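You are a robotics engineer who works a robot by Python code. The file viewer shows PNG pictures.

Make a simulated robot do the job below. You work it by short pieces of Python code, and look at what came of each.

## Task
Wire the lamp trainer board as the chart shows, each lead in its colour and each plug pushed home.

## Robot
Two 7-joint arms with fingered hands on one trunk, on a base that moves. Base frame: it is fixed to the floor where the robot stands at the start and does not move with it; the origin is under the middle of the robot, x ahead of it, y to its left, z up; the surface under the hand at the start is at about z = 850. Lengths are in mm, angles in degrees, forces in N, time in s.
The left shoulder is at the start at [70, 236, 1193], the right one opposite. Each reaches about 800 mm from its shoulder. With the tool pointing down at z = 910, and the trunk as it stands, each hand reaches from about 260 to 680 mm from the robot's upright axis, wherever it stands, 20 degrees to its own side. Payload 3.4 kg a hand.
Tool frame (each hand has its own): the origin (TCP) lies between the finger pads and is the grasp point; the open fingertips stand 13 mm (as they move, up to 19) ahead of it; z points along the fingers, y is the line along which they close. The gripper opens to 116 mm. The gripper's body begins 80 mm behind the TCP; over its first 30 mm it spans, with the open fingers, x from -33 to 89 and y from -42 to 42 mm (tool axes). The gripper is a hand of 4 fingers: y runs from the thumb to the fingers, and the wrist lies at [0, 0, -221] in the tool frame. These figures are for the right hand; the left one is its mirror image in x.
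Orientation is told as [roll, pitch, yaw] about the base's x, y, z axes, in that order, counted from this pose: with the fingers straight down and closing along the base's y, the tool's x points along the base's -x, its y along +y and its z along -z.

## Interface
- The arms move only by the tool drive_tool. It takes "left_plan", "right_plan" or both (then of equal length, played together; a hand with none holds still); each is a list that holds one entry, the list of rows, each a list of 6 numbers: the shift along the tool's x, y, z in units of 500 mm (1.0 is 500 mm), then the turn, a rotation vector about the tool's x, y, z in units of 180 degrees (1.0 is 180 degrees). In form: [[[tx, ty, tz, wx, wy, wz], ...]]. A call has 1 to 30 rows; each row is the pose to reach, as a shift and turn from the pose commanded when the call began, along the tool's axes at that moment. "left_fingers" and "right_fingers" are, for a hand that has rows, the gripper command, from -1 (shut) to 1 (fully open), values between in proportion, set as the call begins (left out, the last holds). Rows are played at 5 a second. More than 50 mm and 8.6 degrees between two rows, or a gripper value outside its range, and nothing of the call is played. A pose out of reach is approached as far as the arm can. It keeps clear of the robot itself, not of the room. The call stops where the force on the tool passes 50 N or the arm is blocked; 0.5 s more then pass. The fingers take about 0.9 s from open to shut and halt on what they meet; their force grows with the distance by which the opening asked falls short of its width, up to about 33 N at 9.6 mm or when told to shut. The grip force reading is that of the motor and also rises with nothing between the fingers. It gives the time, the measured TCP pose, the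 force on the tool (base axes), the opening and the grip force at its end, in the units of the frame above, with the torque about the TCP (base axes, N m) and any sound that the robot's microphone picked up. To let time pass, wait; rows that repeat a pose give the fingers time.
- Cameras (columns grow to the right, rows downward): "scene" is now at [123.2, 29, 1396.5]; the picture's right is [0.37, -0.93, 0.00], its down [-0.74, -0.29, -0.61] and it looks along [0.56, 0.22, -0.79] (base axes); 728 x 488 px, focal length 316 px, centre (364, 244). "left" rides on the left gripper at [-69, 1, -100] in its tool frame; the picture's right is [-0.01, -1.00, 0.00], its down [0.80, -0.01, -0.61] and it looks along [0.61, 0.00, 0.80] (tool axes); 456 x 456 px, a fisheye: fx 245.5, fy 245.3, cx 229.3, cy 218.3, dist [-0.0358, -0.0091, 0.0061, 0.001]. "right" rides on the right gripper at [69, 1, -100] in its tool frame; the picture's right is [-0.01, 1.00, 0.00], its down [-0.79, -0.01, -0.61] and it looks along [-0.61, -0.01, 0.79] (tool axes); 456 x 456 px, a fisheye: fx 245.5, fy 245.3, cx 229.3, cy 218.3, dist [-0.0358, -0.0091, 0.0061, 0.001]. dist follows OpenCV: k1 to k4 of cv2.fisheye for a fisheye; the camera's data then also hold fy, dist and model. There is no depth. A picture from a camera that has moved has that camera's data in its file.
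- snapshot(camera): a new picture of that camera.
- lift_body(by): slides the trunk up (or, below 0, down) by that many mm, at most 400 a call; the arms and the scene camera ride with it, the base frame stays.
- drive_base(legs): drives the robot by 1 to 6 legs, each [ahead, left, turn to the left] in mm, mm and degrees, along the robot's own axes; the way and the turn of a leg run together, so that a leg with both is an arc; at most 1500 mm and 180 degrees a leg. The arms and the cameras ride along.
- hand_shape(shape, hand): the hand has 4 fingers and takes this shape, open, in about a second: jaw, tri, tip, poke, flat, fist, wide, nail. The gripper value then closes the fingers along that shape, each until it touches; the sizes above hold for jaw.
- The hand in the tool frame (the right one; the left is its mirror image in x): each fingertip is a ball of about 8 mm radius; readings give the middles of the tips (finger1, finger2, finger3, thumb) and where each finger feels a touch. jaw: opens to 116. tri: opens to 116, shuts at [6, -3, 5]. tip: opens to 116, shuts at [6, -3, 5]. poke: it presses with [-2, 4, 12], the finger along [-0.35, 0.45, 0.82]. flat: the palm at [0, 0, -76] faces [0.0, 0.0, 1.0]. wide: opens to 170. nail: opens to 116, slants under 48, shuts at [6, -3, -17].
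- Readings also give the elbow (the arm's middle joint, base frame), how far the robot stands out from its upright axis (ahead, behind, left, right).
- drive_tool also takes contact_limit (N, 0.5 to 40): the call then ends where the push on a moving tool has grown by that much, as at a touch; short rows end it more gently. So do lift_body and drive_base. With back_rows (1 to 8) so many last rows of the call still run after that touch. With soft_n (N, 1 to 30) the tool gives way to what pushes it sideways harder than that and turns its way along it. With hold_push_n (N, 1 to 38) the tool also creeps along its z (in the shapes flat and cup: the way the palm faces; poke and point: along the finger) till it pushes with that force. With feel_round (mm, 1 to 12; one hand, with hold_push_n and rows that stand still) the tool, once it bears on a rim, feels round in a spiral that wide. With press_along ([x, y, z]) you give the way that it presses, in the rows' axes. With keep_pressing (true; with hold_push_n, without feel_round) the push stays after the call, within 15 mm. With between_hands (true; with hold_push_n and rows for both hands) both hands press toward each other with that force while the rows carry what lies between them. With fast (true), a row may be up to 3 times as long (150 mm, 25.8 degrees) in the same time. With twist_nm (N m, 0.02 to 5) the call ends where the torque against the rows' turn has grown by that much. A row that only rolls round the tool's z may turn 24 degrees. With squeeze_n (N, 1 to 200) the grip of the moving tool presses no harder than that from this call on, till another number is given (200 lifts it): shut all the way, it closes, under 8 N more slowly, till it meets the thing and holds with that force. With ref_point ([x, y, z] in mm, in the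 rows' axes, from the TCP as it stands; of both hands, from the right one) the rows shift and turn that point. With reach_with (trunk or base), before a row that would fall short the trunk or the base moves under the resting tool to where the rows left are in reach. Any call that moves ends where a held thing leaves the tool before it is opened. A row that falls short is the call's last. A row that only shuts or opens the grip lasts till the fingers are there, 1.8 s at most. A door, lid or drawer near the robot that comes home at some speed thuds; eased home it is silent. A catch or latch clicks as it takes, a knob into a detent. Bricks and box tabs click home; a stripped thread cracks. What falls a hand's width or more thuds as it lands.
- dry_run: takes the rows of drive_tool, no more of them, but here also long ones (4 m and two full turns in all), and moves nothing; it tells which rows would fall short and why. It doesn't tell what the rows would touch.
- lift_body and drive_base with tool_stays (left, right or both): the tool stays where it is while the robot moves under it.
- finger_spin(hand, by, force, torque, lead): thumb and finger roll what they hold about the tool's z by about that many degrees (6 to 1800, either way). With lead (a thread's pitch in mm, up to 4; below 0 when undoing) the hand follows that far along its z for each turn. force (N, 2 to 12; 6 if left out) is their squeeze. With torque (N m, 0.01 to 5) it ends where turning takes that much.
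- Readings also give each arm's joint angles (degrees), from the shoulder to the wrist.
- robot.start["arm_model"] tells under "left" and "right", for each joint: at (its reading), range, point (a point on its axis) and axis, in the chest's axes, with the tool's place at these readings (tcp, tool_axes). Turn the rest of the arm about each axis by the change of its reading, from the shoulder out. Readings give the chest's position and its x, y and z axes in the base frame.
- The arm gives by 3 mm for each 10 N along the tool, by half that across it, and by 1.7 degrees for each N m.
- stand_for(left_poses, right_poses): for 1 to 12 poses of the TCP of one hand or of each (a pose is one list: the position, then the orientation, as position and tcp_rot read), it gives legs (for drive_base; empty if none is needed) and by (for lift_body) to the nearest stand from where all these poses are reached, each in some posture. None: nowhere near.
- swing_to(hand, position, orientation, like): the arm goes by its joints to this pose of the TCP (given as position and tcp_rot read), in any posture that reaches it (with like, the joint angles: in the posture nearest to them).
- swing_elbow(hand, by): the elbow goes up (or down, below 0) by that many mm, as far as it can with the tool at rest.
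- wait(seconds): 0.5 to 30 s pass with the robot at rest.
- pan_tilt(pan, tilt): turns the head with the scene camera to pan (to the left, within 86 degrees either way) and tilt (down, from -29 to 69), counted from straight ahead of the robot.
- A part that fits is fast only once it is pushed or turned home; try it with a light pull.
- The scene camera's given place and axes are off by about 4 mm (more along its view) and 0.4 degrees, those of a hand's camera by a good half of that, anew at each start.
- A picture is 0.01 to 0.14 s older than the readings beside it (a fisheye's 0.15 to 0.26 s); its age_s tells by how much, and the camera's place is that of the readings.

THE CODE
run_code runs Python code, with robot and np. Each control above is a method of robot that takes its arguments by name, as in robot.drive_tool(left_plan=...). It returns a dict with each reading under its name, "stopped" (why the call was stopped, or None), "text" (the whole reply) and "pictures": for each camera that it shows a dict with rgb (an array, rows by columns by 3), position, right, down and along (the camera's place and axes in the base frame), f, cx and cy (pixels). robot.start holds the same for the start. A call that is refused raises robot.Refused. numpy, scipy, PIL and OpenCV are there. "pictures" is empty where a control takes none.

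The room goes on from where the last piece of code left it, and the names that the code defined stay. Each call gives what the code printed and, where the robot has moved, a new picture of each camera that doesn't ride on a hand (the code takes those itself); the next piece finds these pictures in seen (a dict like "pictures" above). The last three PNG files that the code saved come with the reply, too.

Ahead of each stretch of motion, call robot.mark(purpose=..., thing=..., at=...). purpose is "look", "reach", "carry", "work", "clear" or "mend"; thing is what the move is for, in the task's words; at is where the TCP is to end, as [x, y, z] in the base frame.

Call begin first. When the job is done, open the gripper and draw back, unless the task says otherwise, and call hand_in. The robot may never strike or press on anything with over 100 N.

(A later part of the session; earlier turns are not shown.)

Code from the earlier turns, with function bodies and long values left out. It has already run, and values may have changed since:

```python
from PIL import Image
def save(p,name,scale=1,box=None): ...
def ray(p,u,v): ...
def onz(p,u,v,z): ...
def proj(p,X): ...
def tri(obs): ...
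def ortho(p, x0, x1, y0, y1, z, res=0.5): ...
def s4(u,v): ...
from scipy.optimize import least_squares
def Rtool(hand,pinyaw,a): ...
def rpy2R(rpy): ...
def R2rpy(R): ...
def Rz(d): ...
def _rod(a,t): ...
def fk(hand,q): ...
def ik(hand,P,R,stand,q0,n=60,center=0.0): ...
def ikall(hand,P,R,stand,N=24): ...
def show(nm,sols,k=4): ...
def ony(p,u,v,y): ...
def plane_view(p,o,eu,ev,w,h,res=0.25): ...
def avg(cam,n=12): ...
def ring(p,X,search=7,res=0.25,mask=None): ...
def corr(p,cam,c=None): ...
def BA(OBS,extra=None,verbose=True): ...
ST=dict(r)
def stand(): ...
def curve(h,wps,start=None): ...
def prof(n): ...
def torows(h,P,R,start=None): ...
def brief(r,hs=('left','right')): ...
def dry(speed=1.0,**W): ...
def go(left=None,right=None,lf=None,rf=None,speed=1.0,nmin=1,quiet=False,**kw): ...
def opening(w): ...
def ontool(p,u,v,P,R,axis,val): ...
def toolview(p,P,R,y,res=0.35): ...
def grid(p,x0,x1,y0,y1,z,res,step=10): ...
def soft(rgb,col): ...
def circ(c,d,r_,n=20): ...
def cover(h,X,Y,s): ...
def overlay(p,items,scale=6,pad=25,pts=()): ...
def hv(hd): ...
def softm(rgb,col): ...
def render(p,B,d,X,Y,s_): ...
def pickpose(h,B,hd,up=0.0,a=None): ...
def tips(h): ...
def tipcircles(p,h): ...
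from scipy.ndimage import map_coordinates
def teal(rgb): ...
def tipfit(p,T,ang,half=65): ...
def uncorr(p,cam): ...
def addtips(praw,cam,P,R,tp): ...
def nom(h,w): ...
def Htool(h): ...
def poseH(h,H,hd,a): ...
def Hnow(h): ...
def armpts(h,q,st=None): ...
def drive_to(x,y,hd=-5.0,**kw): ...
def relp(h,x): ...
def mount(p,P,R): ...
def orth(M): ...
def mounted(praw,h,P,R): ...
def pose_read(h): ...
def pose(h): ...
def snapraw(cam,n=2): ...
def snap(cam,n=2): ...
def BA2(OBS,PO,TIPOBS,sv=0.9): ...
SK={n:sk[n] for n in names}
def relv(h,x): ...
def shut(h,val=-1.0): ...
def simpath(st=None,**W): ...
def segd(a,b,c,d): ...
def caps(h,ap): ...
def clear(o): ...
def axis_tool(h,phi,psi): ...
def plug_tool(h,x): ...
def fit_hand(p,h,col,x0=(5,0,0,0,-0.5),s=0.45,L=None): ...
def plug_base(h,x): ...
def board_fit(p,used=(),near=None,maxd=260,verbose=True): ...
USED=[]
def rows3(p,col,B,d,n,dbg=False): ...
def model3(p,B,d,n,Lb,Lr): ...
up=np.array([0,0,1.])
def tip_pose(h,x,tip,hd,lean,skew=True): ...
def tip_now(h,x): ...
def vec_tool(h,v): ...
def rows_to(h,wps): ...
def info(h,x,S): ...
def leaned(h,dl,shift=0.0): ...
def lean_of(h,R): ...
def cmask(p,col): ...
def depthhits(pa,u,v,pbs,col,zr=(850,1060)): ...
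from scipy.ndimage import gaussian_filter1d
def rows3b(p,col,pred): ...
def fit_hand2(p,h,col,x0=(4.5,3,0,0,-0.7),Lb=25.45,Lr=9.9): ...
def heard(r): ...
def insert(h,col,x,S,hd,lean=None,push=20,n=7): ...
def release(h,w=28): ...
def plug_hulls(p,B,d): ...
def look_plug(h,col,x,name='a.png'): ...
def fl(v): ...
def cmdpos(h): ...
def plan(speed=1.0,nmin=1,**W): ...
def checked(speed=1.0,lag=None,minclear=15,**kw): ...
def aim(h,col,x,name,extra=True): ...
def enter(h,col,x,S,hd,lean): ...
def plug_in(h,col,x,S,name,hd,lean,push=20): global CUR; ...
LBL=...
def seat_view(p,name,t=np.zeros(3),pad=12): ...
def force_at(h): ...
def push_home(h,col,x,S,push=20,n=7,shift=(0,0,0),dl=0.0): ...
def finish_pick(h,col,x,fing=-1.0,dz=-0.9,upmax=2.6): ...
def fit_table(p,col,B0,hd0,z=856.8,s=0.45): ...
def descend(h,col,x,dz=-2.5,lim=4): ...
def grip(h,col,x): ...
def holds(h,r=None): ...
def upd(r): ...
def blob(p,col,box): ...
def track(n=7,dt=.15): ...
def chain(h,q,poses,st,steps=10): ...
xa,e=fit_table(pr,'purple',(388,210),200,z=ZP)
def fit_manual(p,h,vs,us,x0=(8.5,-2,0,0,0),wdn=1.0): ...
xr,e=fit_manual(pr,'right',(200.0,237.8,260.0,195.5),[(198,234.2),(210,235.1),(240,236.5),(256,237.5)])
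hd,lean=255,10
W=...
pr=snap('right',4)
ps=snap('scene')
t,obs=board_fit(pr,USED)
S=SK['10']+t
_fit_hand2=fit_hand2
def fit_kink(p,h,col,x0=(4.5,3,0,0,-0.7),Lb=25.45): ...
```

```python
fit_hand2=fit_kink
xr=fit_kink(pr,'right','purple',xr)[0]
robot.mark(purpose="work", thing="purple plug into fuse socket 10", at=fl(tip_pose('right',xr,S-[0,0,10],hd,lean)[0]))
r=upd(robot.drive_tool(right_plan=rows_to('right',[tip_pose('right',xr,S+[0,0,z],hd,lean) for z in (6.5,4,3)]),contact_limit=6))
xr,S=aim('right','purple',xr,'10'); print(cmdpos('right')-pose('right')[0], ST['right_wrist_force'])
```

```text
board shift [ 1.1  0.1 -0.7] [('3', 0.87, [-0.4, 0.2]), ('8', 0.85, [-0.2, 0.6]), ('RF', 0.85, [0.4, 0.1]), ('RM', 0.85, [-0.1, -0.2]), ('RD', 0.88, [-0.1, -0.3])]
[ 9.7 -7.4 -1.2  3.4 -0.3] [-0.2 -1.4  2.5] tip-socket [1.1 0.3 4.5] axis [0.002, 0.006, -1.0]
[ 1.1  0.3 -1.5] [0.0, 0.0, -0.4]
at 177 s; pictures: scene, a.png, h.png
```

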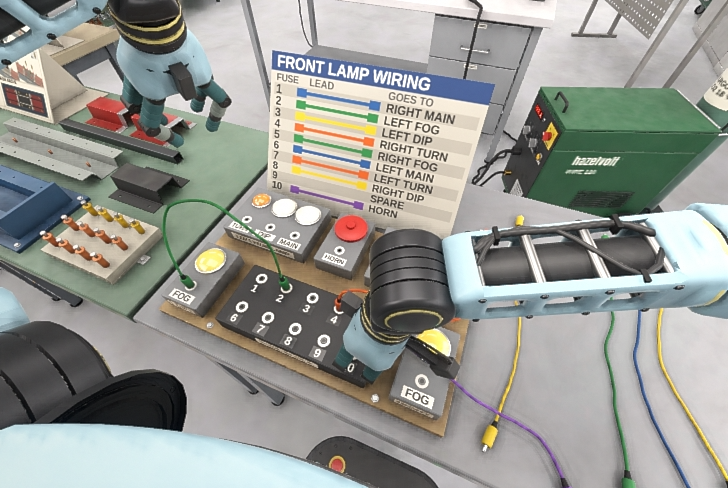

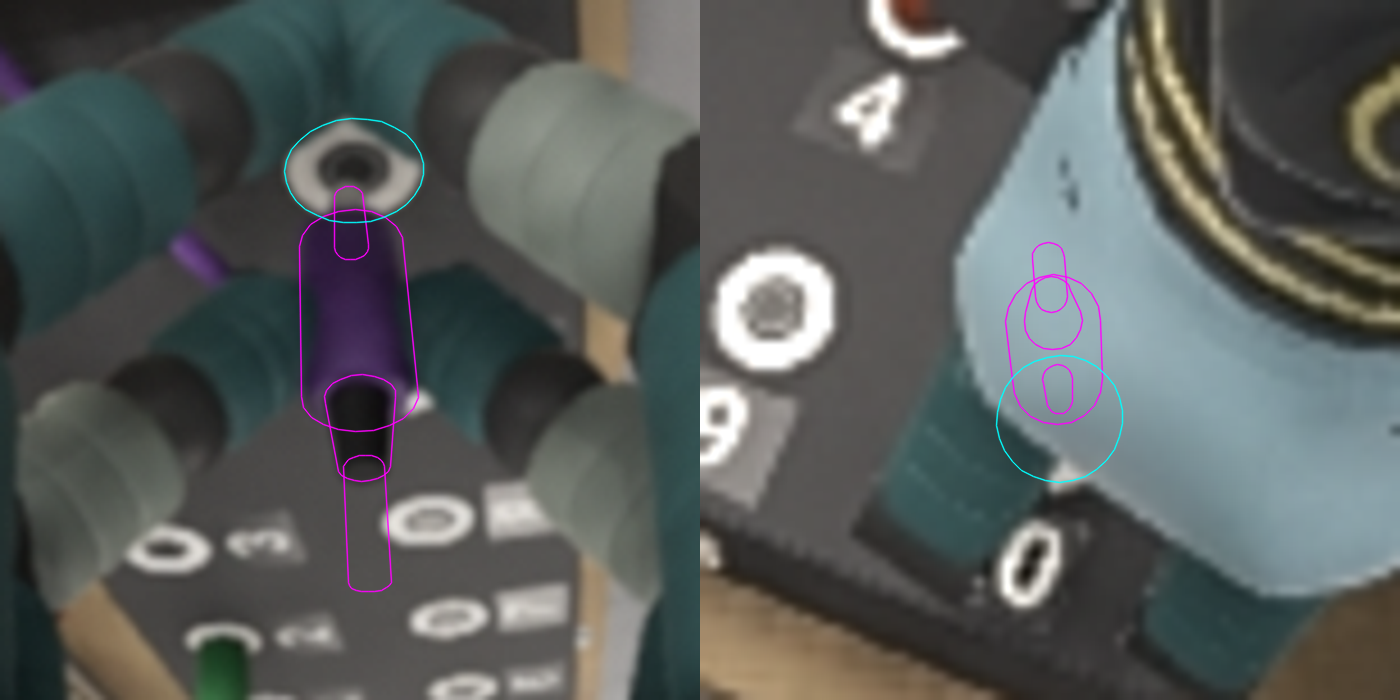

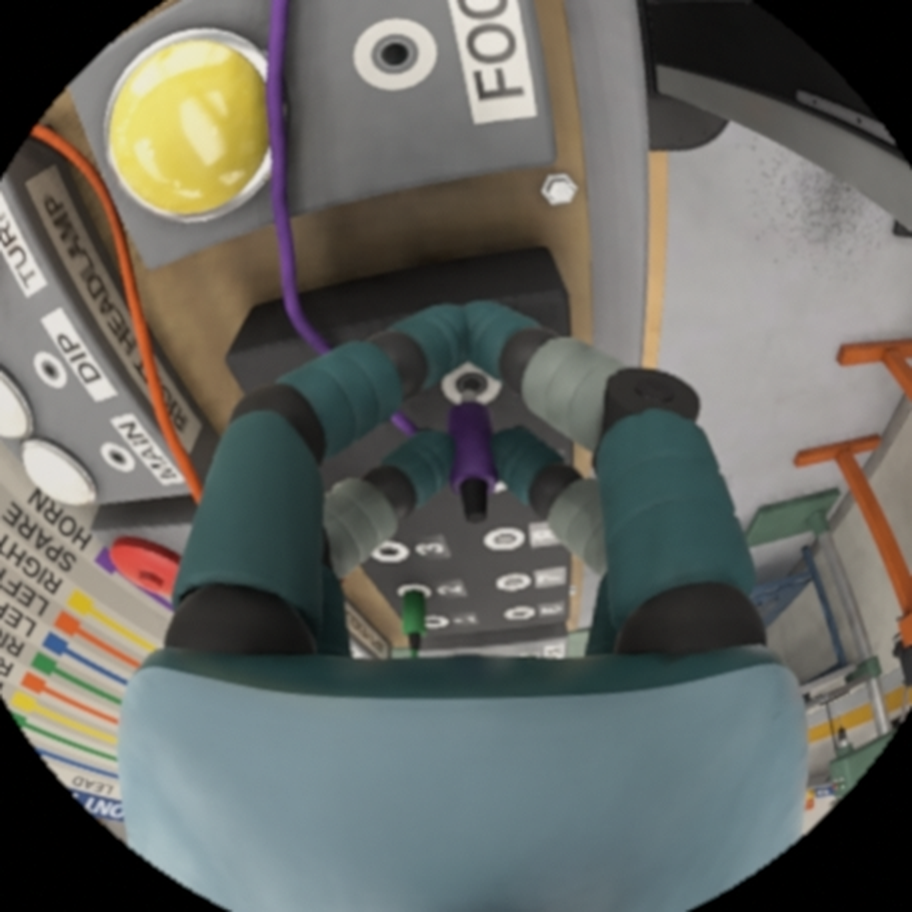

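```python
xr=np.array([9.9,-6,-1.2,3.4,-0.3]); CUR='10'
d,x2,S2=enter('right','purple',xr,S+[-0.5,0,0],hd,lean)
```

```text
enter [ 0.1 -0.3 -4.7] [ 9.9 -5.4 -1.2  3.4 -0.3] F [-1.8, 0.9, -2.2] True [] [None, [-18.8, 9.9, 3.7], [-18.5, -4.4, 3.2], None]
at 178 s; pictures: scene, b.png
```

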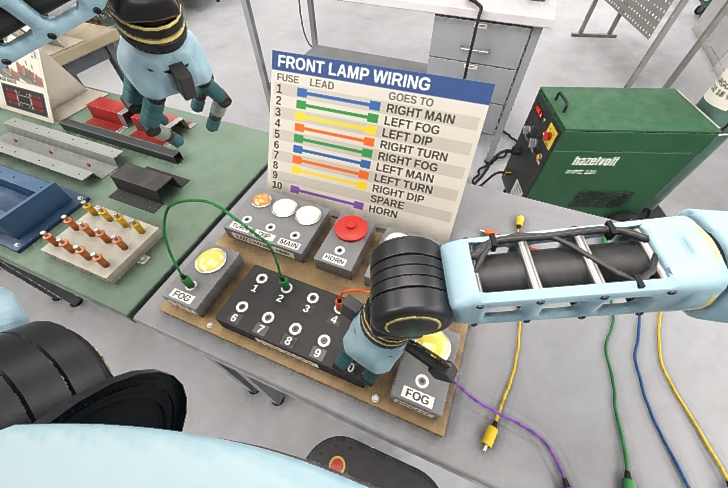

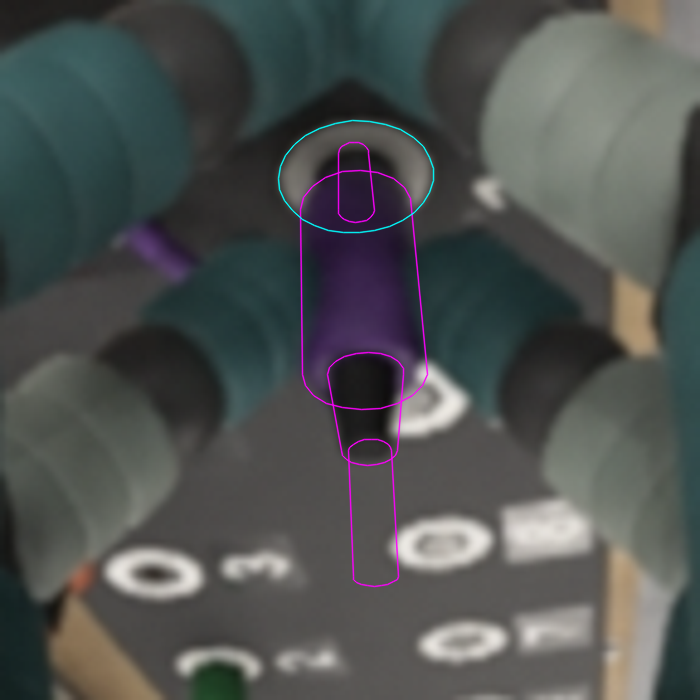

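```python
ok=push_home('right','purple',x2,S2,push=20,shift=(-0.5,0.3,0),dl=-2.0); print(ok)
```

```text
push [ 0.1  1.3 -9.4] [10.5 -9.4 -1.2  3.4 -0.3] [-1.0, 0.9, 18.9] None ['heard: snap'] push acts 17 mm from the pinch toward the free pair (Fz 18.9) lean 8.4
True
at 180 s; pictures: scene, a.png
```

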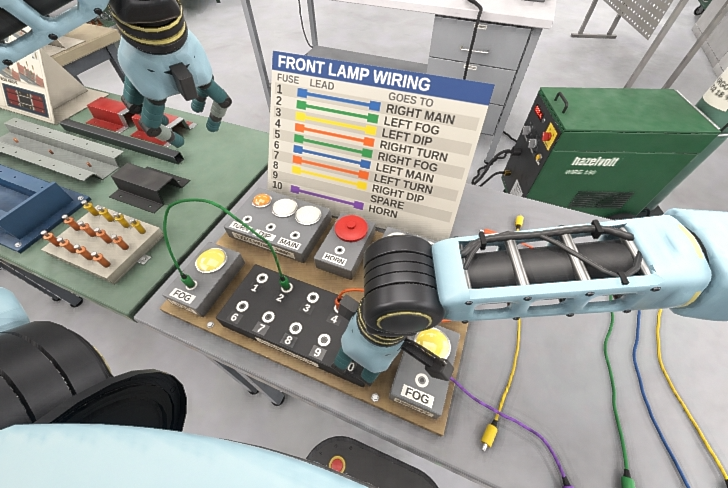

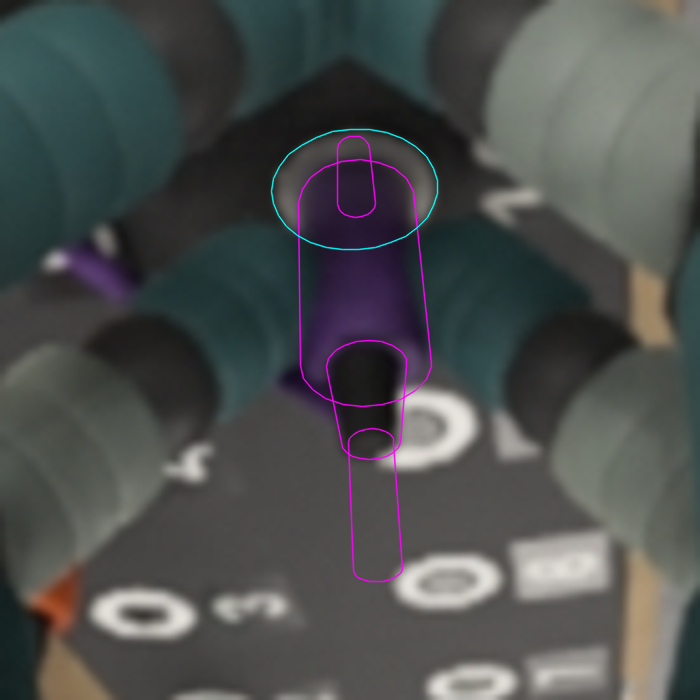

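```python
USED.append('10')
robot.mark(purpose="clear", thing="purple plug in fuse socket 10", at=fl(pose('right')[0]+[0,0,60]))
r=release('right')
H0=Hnow('right')
W=[poseH('right',H0+[0,-5,45],252,-5),poseH('right',[440,380,1010],232,18),pickpose('right',xa[:2]+[12,12],xa[2]+3,85,58),pickpose('right',xa[:2],xa[2],30)]
robot.mark(purpose="reach", thing="purple lead's second plug", at=fl(pickpose('right',xa[:2],xa[2])[0]))
r=checked(right=W,rf=opening(30))
xa,e=look_plug('right','purple',xa); save(snap('right'),'h.png',2)
```

```text
right [378.9, 206.7, 908.1] [0.3, 73.3, 22.1] F [0.7, 0.5, 0.6] w 29.8 g 0.1 q [91.0, 31.0, -128.0, 103.0, 130.0, -110.0, -50.0]
t 184.8 stopped None chest [179.4, 447.8, 1171.5] ["right joints allow a turn about the tool's z of: [230.0, -120.0]"]
right [382.6 212.4 202.1] 0.11 back 5.1 side 5.0 up 32.0 dyaw -0.3
at 185 s; pictures: scene, a.png, h.png
```

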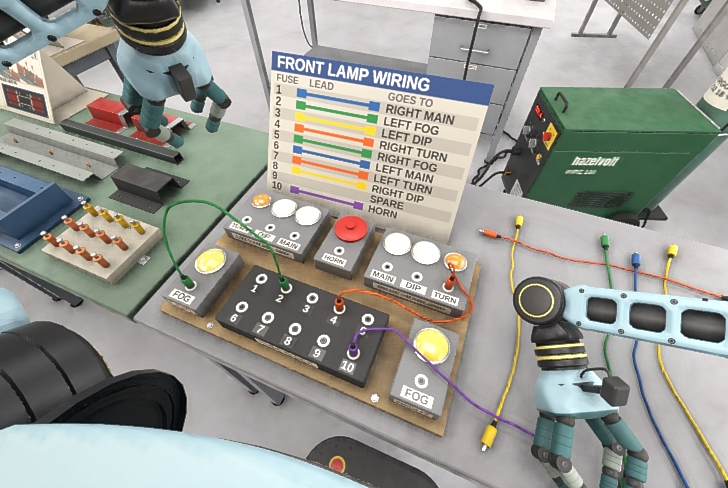

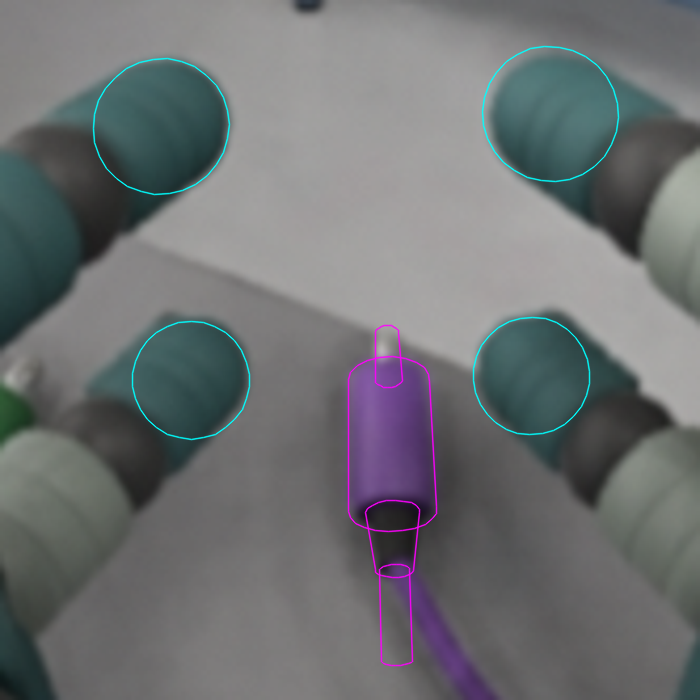

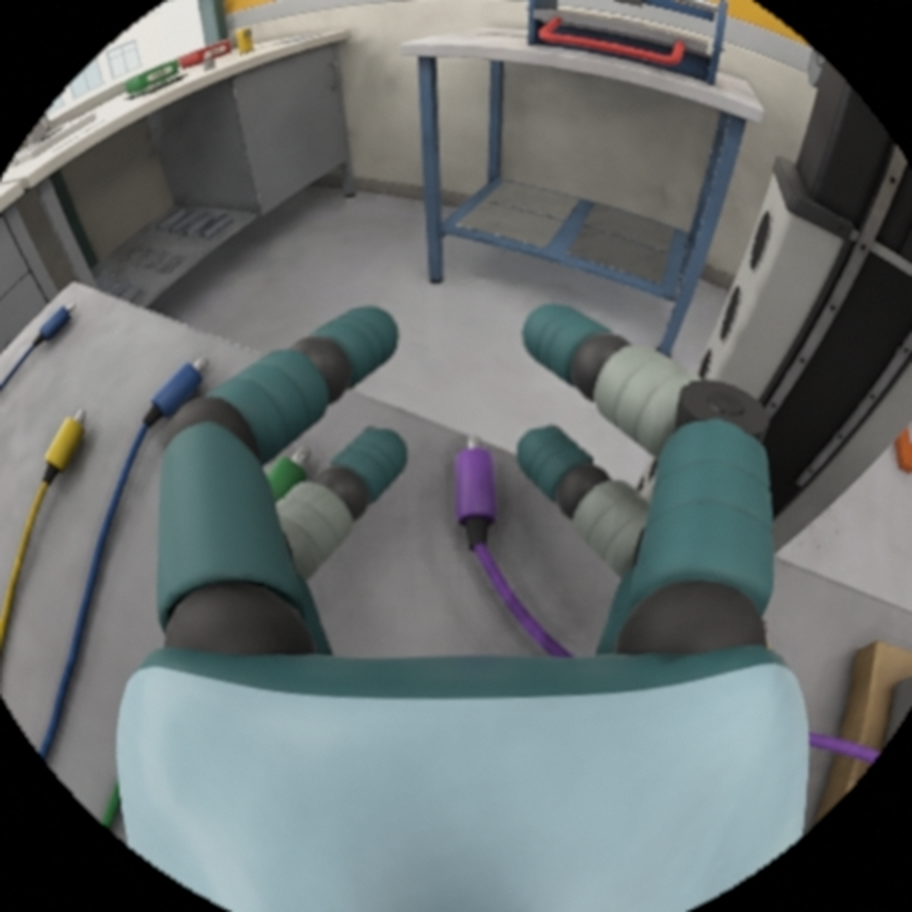

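```python
xa,e=descend('right','purple',xa)
```

```text
free F [0.5, -0.4, 1.6] T [-0.01, 0.0, 0.01] [None, [-25.8, 23.5, 6.8], [-25.1, -23.3, 7.0], None]
right [383.8 213.  202.5] 0.17 back 7.3 side 0.8 up -0.3 dyaw -0.1
at 187 s; pictures: scene, a.png
```

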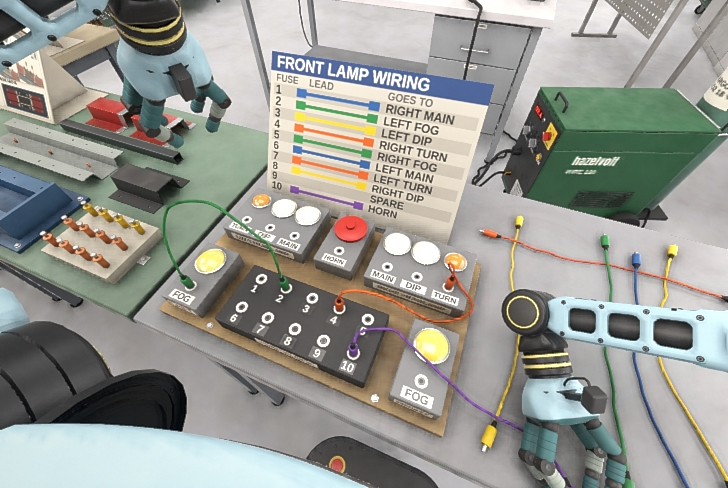

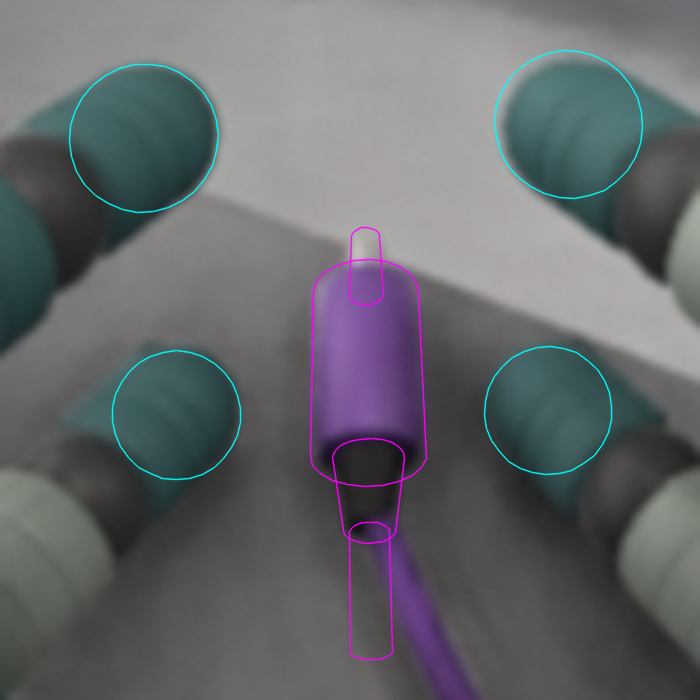

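```python
t=grip('right','purple',xa); holds('right')
```

```text
grip 33.0 F [0.2, -0.9, 0.8] touch [None, [-18.8, 7.7, 3.6], [-19.3, -5.7, 5.1], None] [[18.3, 6.3, 4.3], [-19.8, 12.1, 3.9], [-19.0, -11.0, 4.9], [17.5, -3.2, 2.6]]
right holds: half gap 6.7, offset 0.1
at 188 s; pictures: scene, a.png
```

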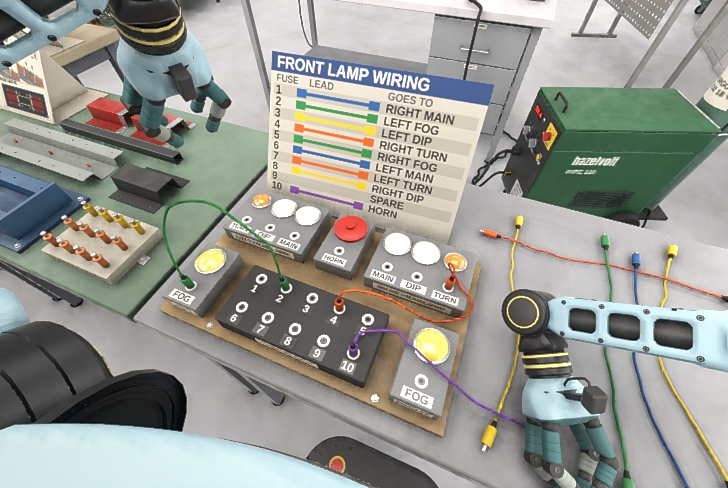

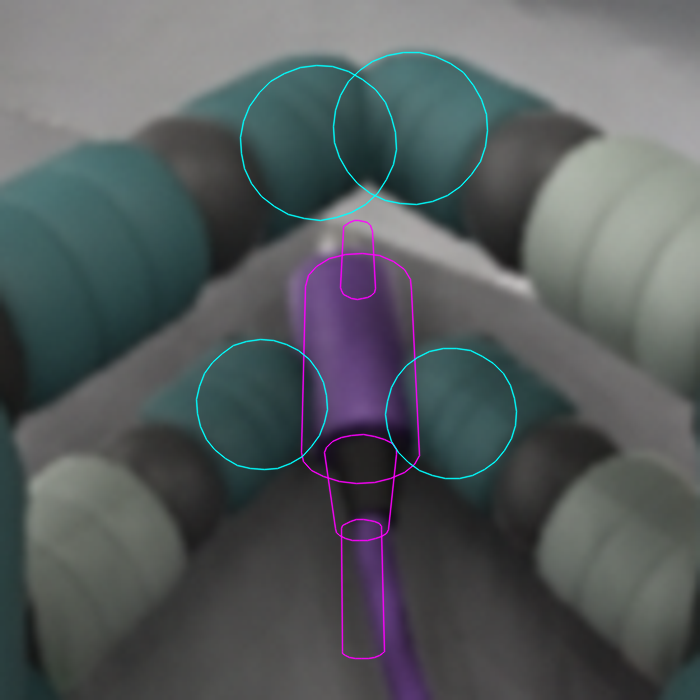

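```python
xr=np.array([7.0,-3,-5,1,0]); hd,lean=235,11
W=[pickpose('right',xa[:2]+[3,6],xa[2],40,68),poseH('right',[455,340,1010],220,25),poseH('right',[575,550,1020],232,-5),tip_pose('right',xr,SK['H']+[0,0,40],hd,lean),tip_pose('right',xr,SK['H']+[0,0,13],hd,lean)]
robot.mark(purpose="carry", thing="purple plug to the horn socket", at=fl(W[-1][0]))
r=checked(right=W); holds('right')
pr=snap('right',3)
for F in (_fit_hand2,fit_kink):
    try: print(F(pr,'right','purple',xr))
    except Exception as ex: print(ex)
x,e=_fit_hand2(pr,'right','purple',xr); t,obs=board_fit(pr,USED); S=SK['H']+t
Image.fromarray(overlay(pr,[plug_base('right',x)],pad=25,pts=[circ(S,up,10,30)])).save('a.png'); save(pr,'h.png',2); print(tip_now('right',x)-S)
```

```text
right [612.2, 599.2, 943.6] [5.1, -11.0, 53.9] F [0.0, 0.2, -0.1] w 2.4 g 33.3 q [97.0, -11.0, -100.0, 69.0, 101.0, -69.0, -70.0]
t 193.0 stopped None chest [178.7, 449.7, 1174.8] ['right_touch: [-, [-17.5, 6.7, 4.3], [-18.0, -5.8, 4.5], -]', "right joints allow a turn about the tool's z of: [250.0, -100.0]"]
right holds: half gap 6.2, offset -1.2
(array([ 6.7, -2.5, -3.1,  0.4,  0. ]), array([ 0.1, -0.8,  0.6, 12. ]))
(array([ 6.7, -1.5, -5. ,  1. ,  0. ]), array([-0.1, -0.5,  1. ]))
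board shift [ 1.3 -0.5  0.4] [('1', 0.9, [-0.2, 0.0]), ('3', 0.9, [-0.0, 0.0]), ('7', 0.86, [-0.0, 0.2]), ('8', 0.85, [-0.0, 0.0]), ('RM', 0.89, [0.1, -0.2])]
[-0.1  1.1 14.1]
at 193 s; pictures: scene, a.png, h.png
```

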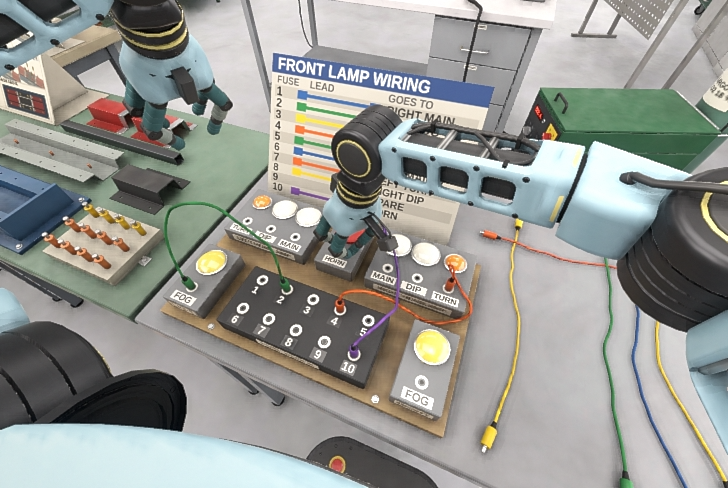

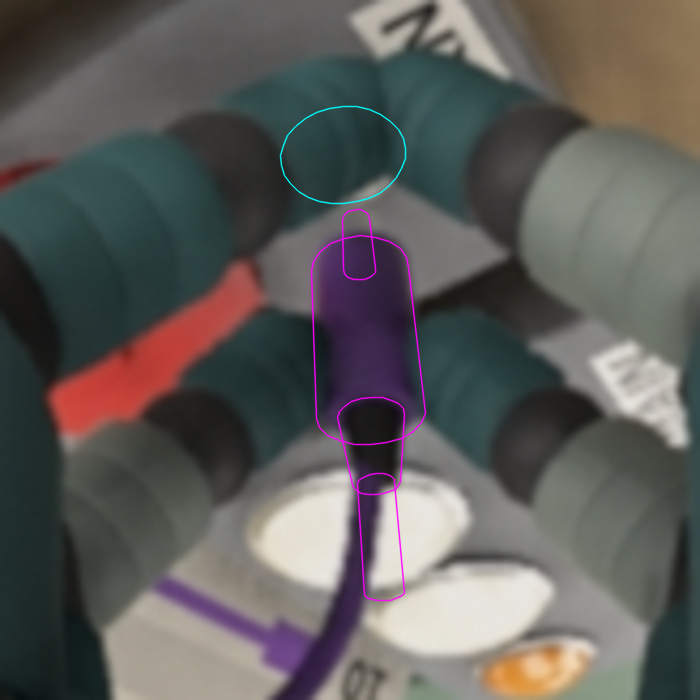

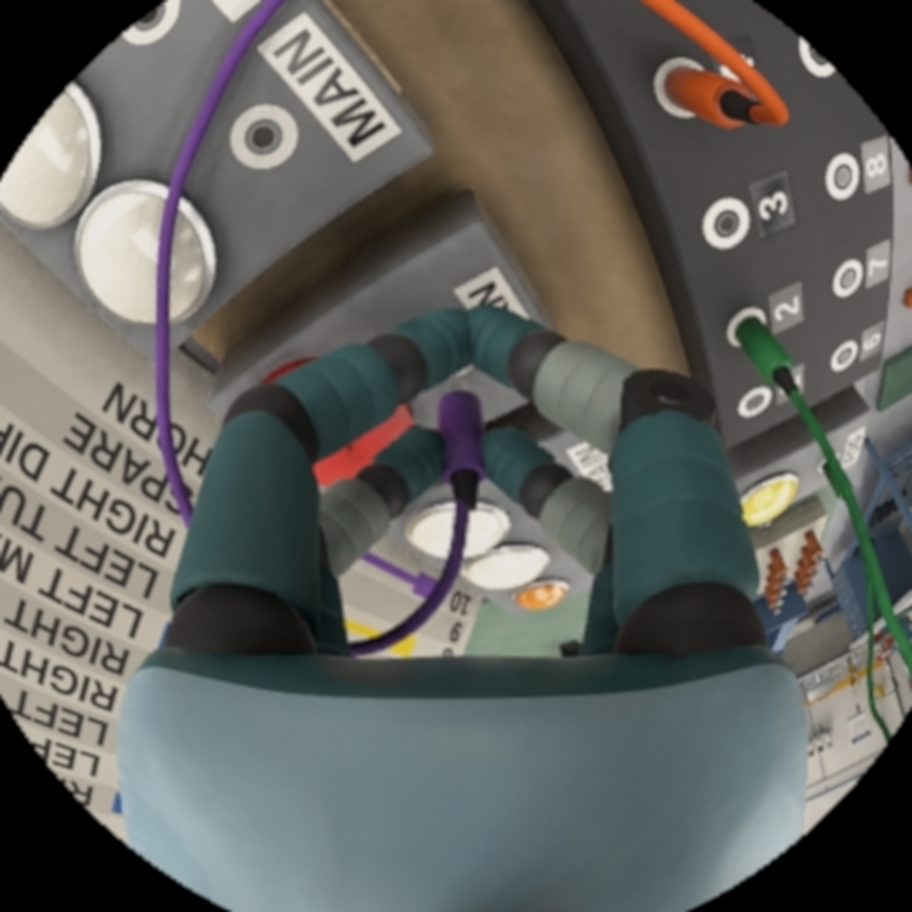

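```python
fit_hand2=_fit_hand2
def plug_in(h,col,x,S,name,hd,lean,push=20,dl=0.0):
    global CUR; CUR=name
    robot.mark(purpose="work", thing=f"{col} plug into socket {LBL.get(name,'fuse '+name)}", at=fl(tip_pose(h,x,S-[0,0,10],hd,lean)[0]))
    d,x2,S2=enter(h,col,x,S,hd,lean)
    if d[2]<-2.0 and np.hypot(*d[:2])<2.3:
        F=np.array(ST[h+'_wrist_force']); sh=np.r_[np.clip(F[:2]*0.3,-1,1),0]*(np.hypot(*F[:2])>1.2)
        ok=push_home(h,col,x2,S2,push=push,shift=sh,dl=dl)
        if ok: USED.append(name)
        return ok
    return False
xr=x; print(LBL)
ok=plug_in('right','purple',xr,S,'H',hd,12,dl=-1.0); print(ok)
```

```text
{'LF': 'LEFT FOG', 'RF': 'RIGHT FOG', 'H': 'HORN', 'LM': 'LEFT MAIN', 'LD': 'LEFT DIP', 'LT': 'LEFT TURN', 'RM': 'RIGHT MAIN', 'RD': 'RIGHT DIP', 'RT': 'RIGHT TURN'}
enter [ 1.1  0.2 -1.1] [ 7.1 -3.9 -3.4  0.2  0. ] F [1.5, 0.4, 4.6] False [] [None, [-19.1, 7.4, 3.5], [-18.5, -7.3, 4.1], None]
False
at 195 s; pictures: scene, b.png
```

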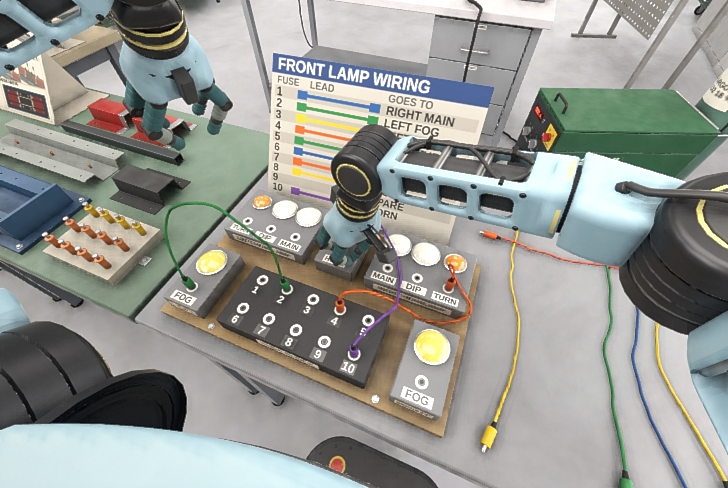

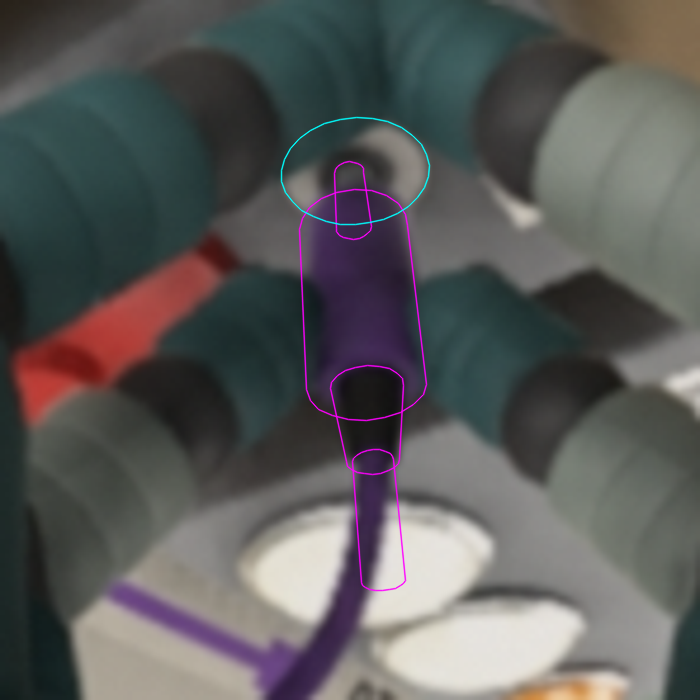

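```python
x2=np.array([7.1,-3.9,-3.4,0.2,0]); S2=tip_now('right',x2)-np.array([1.1,0.2,-1.1])
ok=push_home('right','purple',x2,S2,push=10,n=4,shift=(-0.8,0,0),dl=0); print(ok)
```

```text
push [ 0.9 -0.6 -1.4] [ 7.3 -3.9 -4.1  0.1  0. ] [2.0, 1.0, 7.6] None [] push acts -1 mm from the pinch toward the free pair (Fz 7.6) lean 12.7
False
at 196 s; pictures: scene, a.png
```

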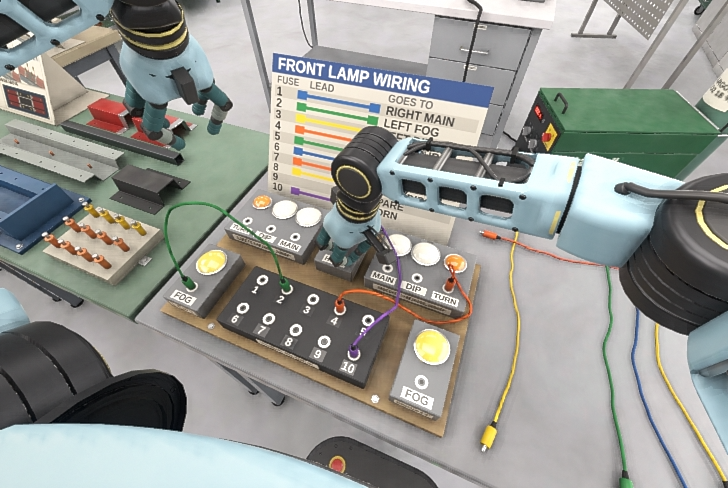

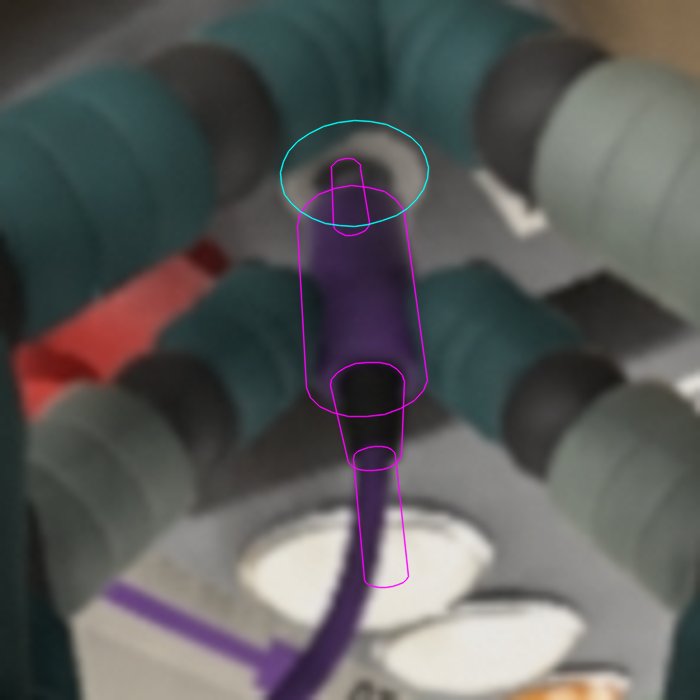

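```python
pl=snap('left',3); ps=snap('scene',3); pr=snap('right',4); t,obs=board_fit(pr,USED+['H']); S=SK['H']+t
x,e=fit_hand2(pr,'right','purple',x2); print(x,e,tip_now('right',x)-S, ST['right_wrist_force'],ST['right_touch'])
for dn in (-1.5,1.5,3):
    y,e=fit_hand2(pr,'right','purple',np.r_[x[:4],dn]); print(y,e,tip_now('right',y)-S)
a=overlay(pr,[],pad=18,pts=[circ(S,up,10,30),circ(S,up,2.5,30)]); a=(255*(a/255.)**0.6).astype(np.uint8)
Image.fromarray(np.hstack([a,overlay(ps,[plug_base('right',x)],pad=15,pts=[circ(S,up,10,30)])])).save('a.png'); save(pl,'h.png',2)
```

```text
board shift [0.7 0.2 0.2] [('1', 0.87, [-0.1, 0.0]), ('3', 0.9, [-0.1, 0.0]), ('6', 0.89, [-0.1, 0.2]), ('7', 0.86, [-0.1, 0.3]), ('RM', 0.89, [0.0, -0.5])]
[ 7.3 -3.9 -4.1  0.1  0. ] [ 0.  -0.1  0.1 10. ] [ 0.9 -0.3 -3.3] [2.0, 1.0, 7.6] [None, [-19.3, 7.0, 4.0], [-19.9, -6.5, 5.2], None]
[ 6.1 -2.6 -4.1  0.2 -1.5] [ 0.  -0.1  0.1 10. ] [ 1.4  0.4 -4.5]
[ 8.6 -5.2 -4.   0.   1.5] [ 0.  -0.2  0.2 10. ] [ 0.4 -1.  -2. ]
[10.  -6.5 -4.  -0.1  3. ] [ 0.1 -0.3  0.2 10. ] [-0.1 -1.8 -0.7]
at 196 s; pictures: a.png, h.png
```

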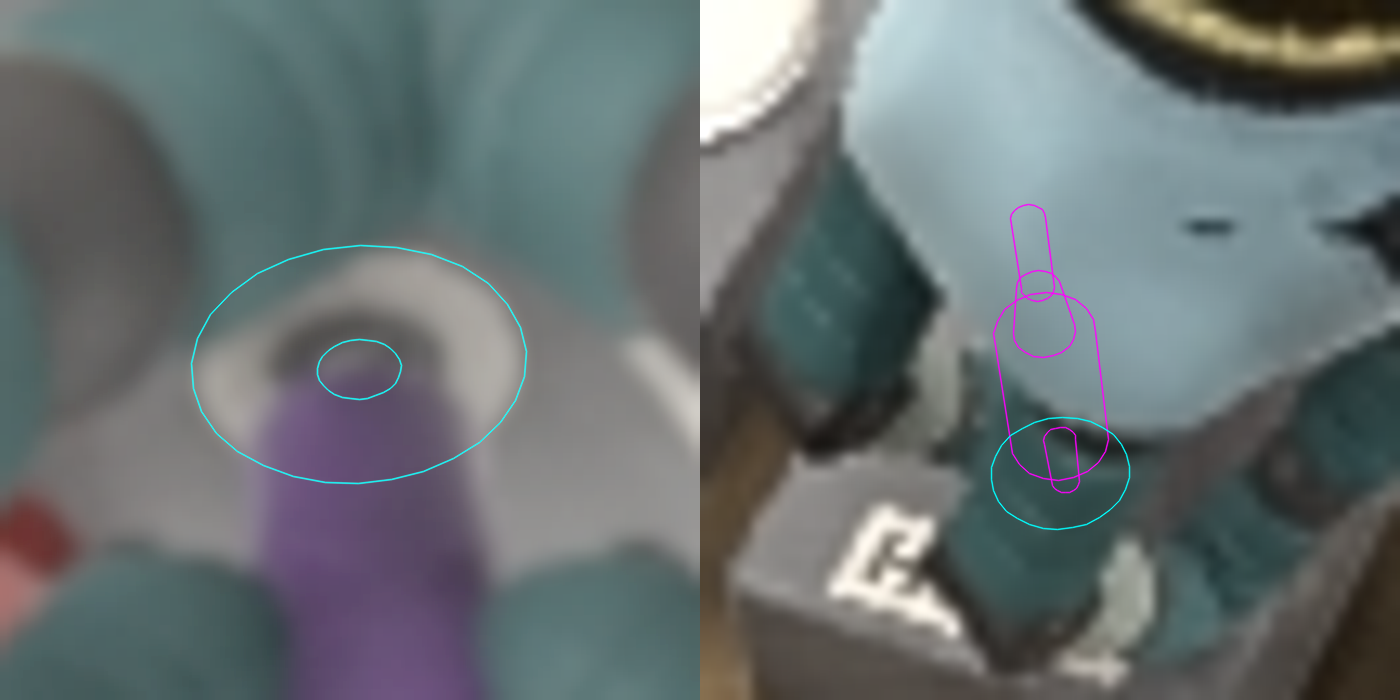

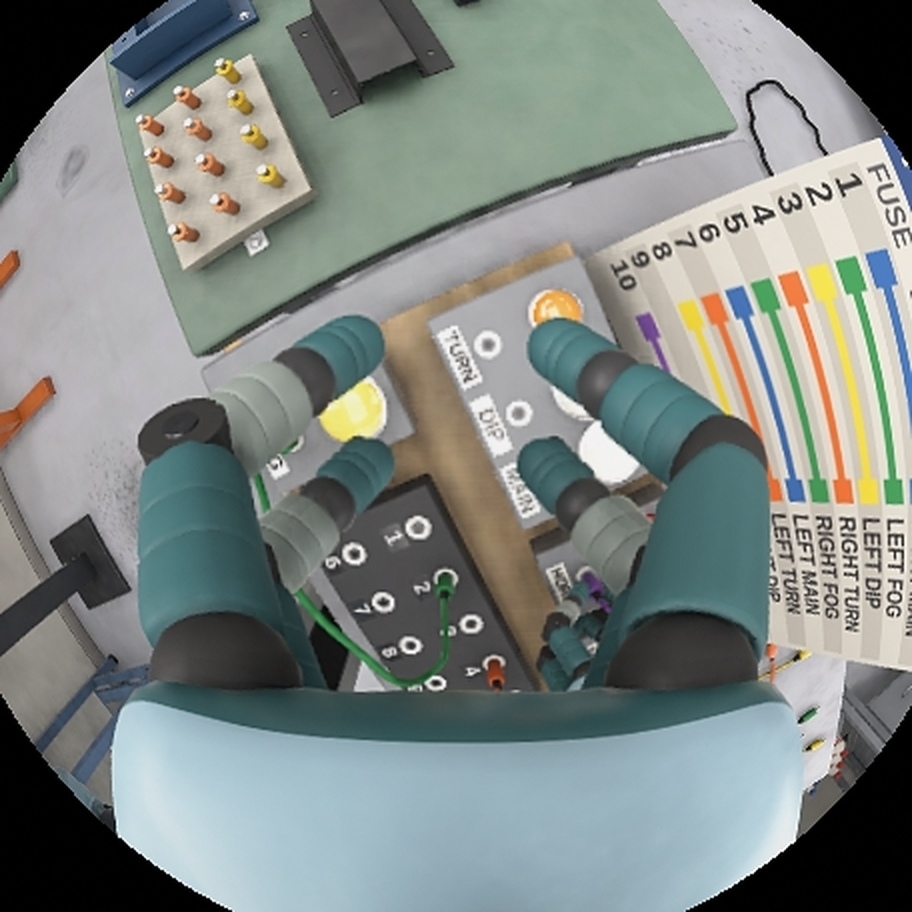

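```python
ok=push_home('right','purple',x,S,push=20,shift=(0.5,0.3,0),dl=-2.0); print(ok)
```

```text
push [ 0.5  1.5 -9.3] [ 8.  -6.7 -4.3  0.4  0. ] [1.5, -1.3, 18.0] None ['heard: snap'] push acts -4 mm from the pinch toward the free pair (Fz 18.0) lean 11.1
True
at 197 s; pictures: scene, a.png
```

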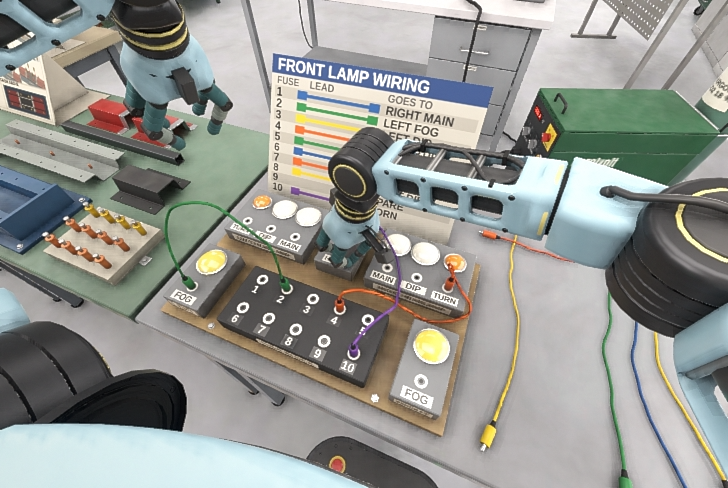

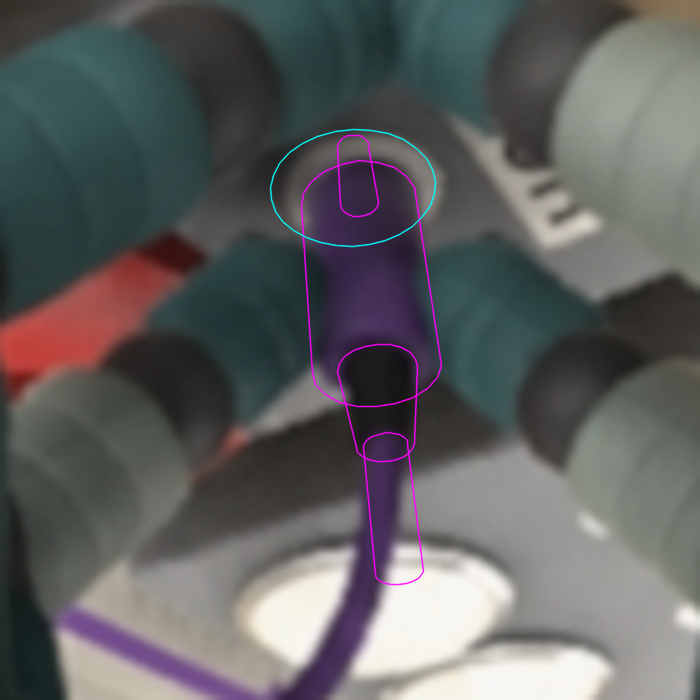

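```python
USED.append('H')
robot.mark(purpose="clear", thing="purple plug in the horn socket", at=fl(pose('right')[0]+[-30,-40,160]))
P,R=pose('right')
r=upd(robot.drive_tool(right_plan=rows_to('right',[(P+[0,0,2],R),(P+[0,0,8],R),(P+[-2,-2,30],R),(P+[-8,-5,65],R),(P+[-16,-8,100],R),(P+[-24,-12,130],R),(P+[-28,-14,148],R)]),right_fingers=opening(24),contact_limit=None) if False else robot.drive_tool(right_plan=rows_to('right',[(P+[0,0,2],R),(P+[0,0,8],R),(P+[-2,-2,30],R),(P+[-8,-5,65],R),(P+[-16,-8,100],R),(P+[-24,-12,130],R),(P+[-28,-14,148],R)]),right_fingers=opening(24)))
brief(r,['right']); ps=snap('scene'); save(ps,'s.png',2); pl=snap('left'); pr=snap('right'); Image.fromarray(np.hstack([pl['rgb'],pr['rgb']])).resize((1824,912),Image.LANCZOS).save('h.png')
```

```text
right [584.3, 585.8, 1058.6] [3.2, -10.2, 54.3] F [1.1, 0.0, 0.6] w 24.4 g 0.1 q [107.0, -7.0, -90.0, 76.0, 105.0, -82.0, -65.0]
t 199.1 stopped None chest [179.0, 449.4, 1178.3] ["right joints allow a turn about the tool's z of: [250.0, -100.0]"]
at 199 s; pictures: scene, s.png, h.png
```

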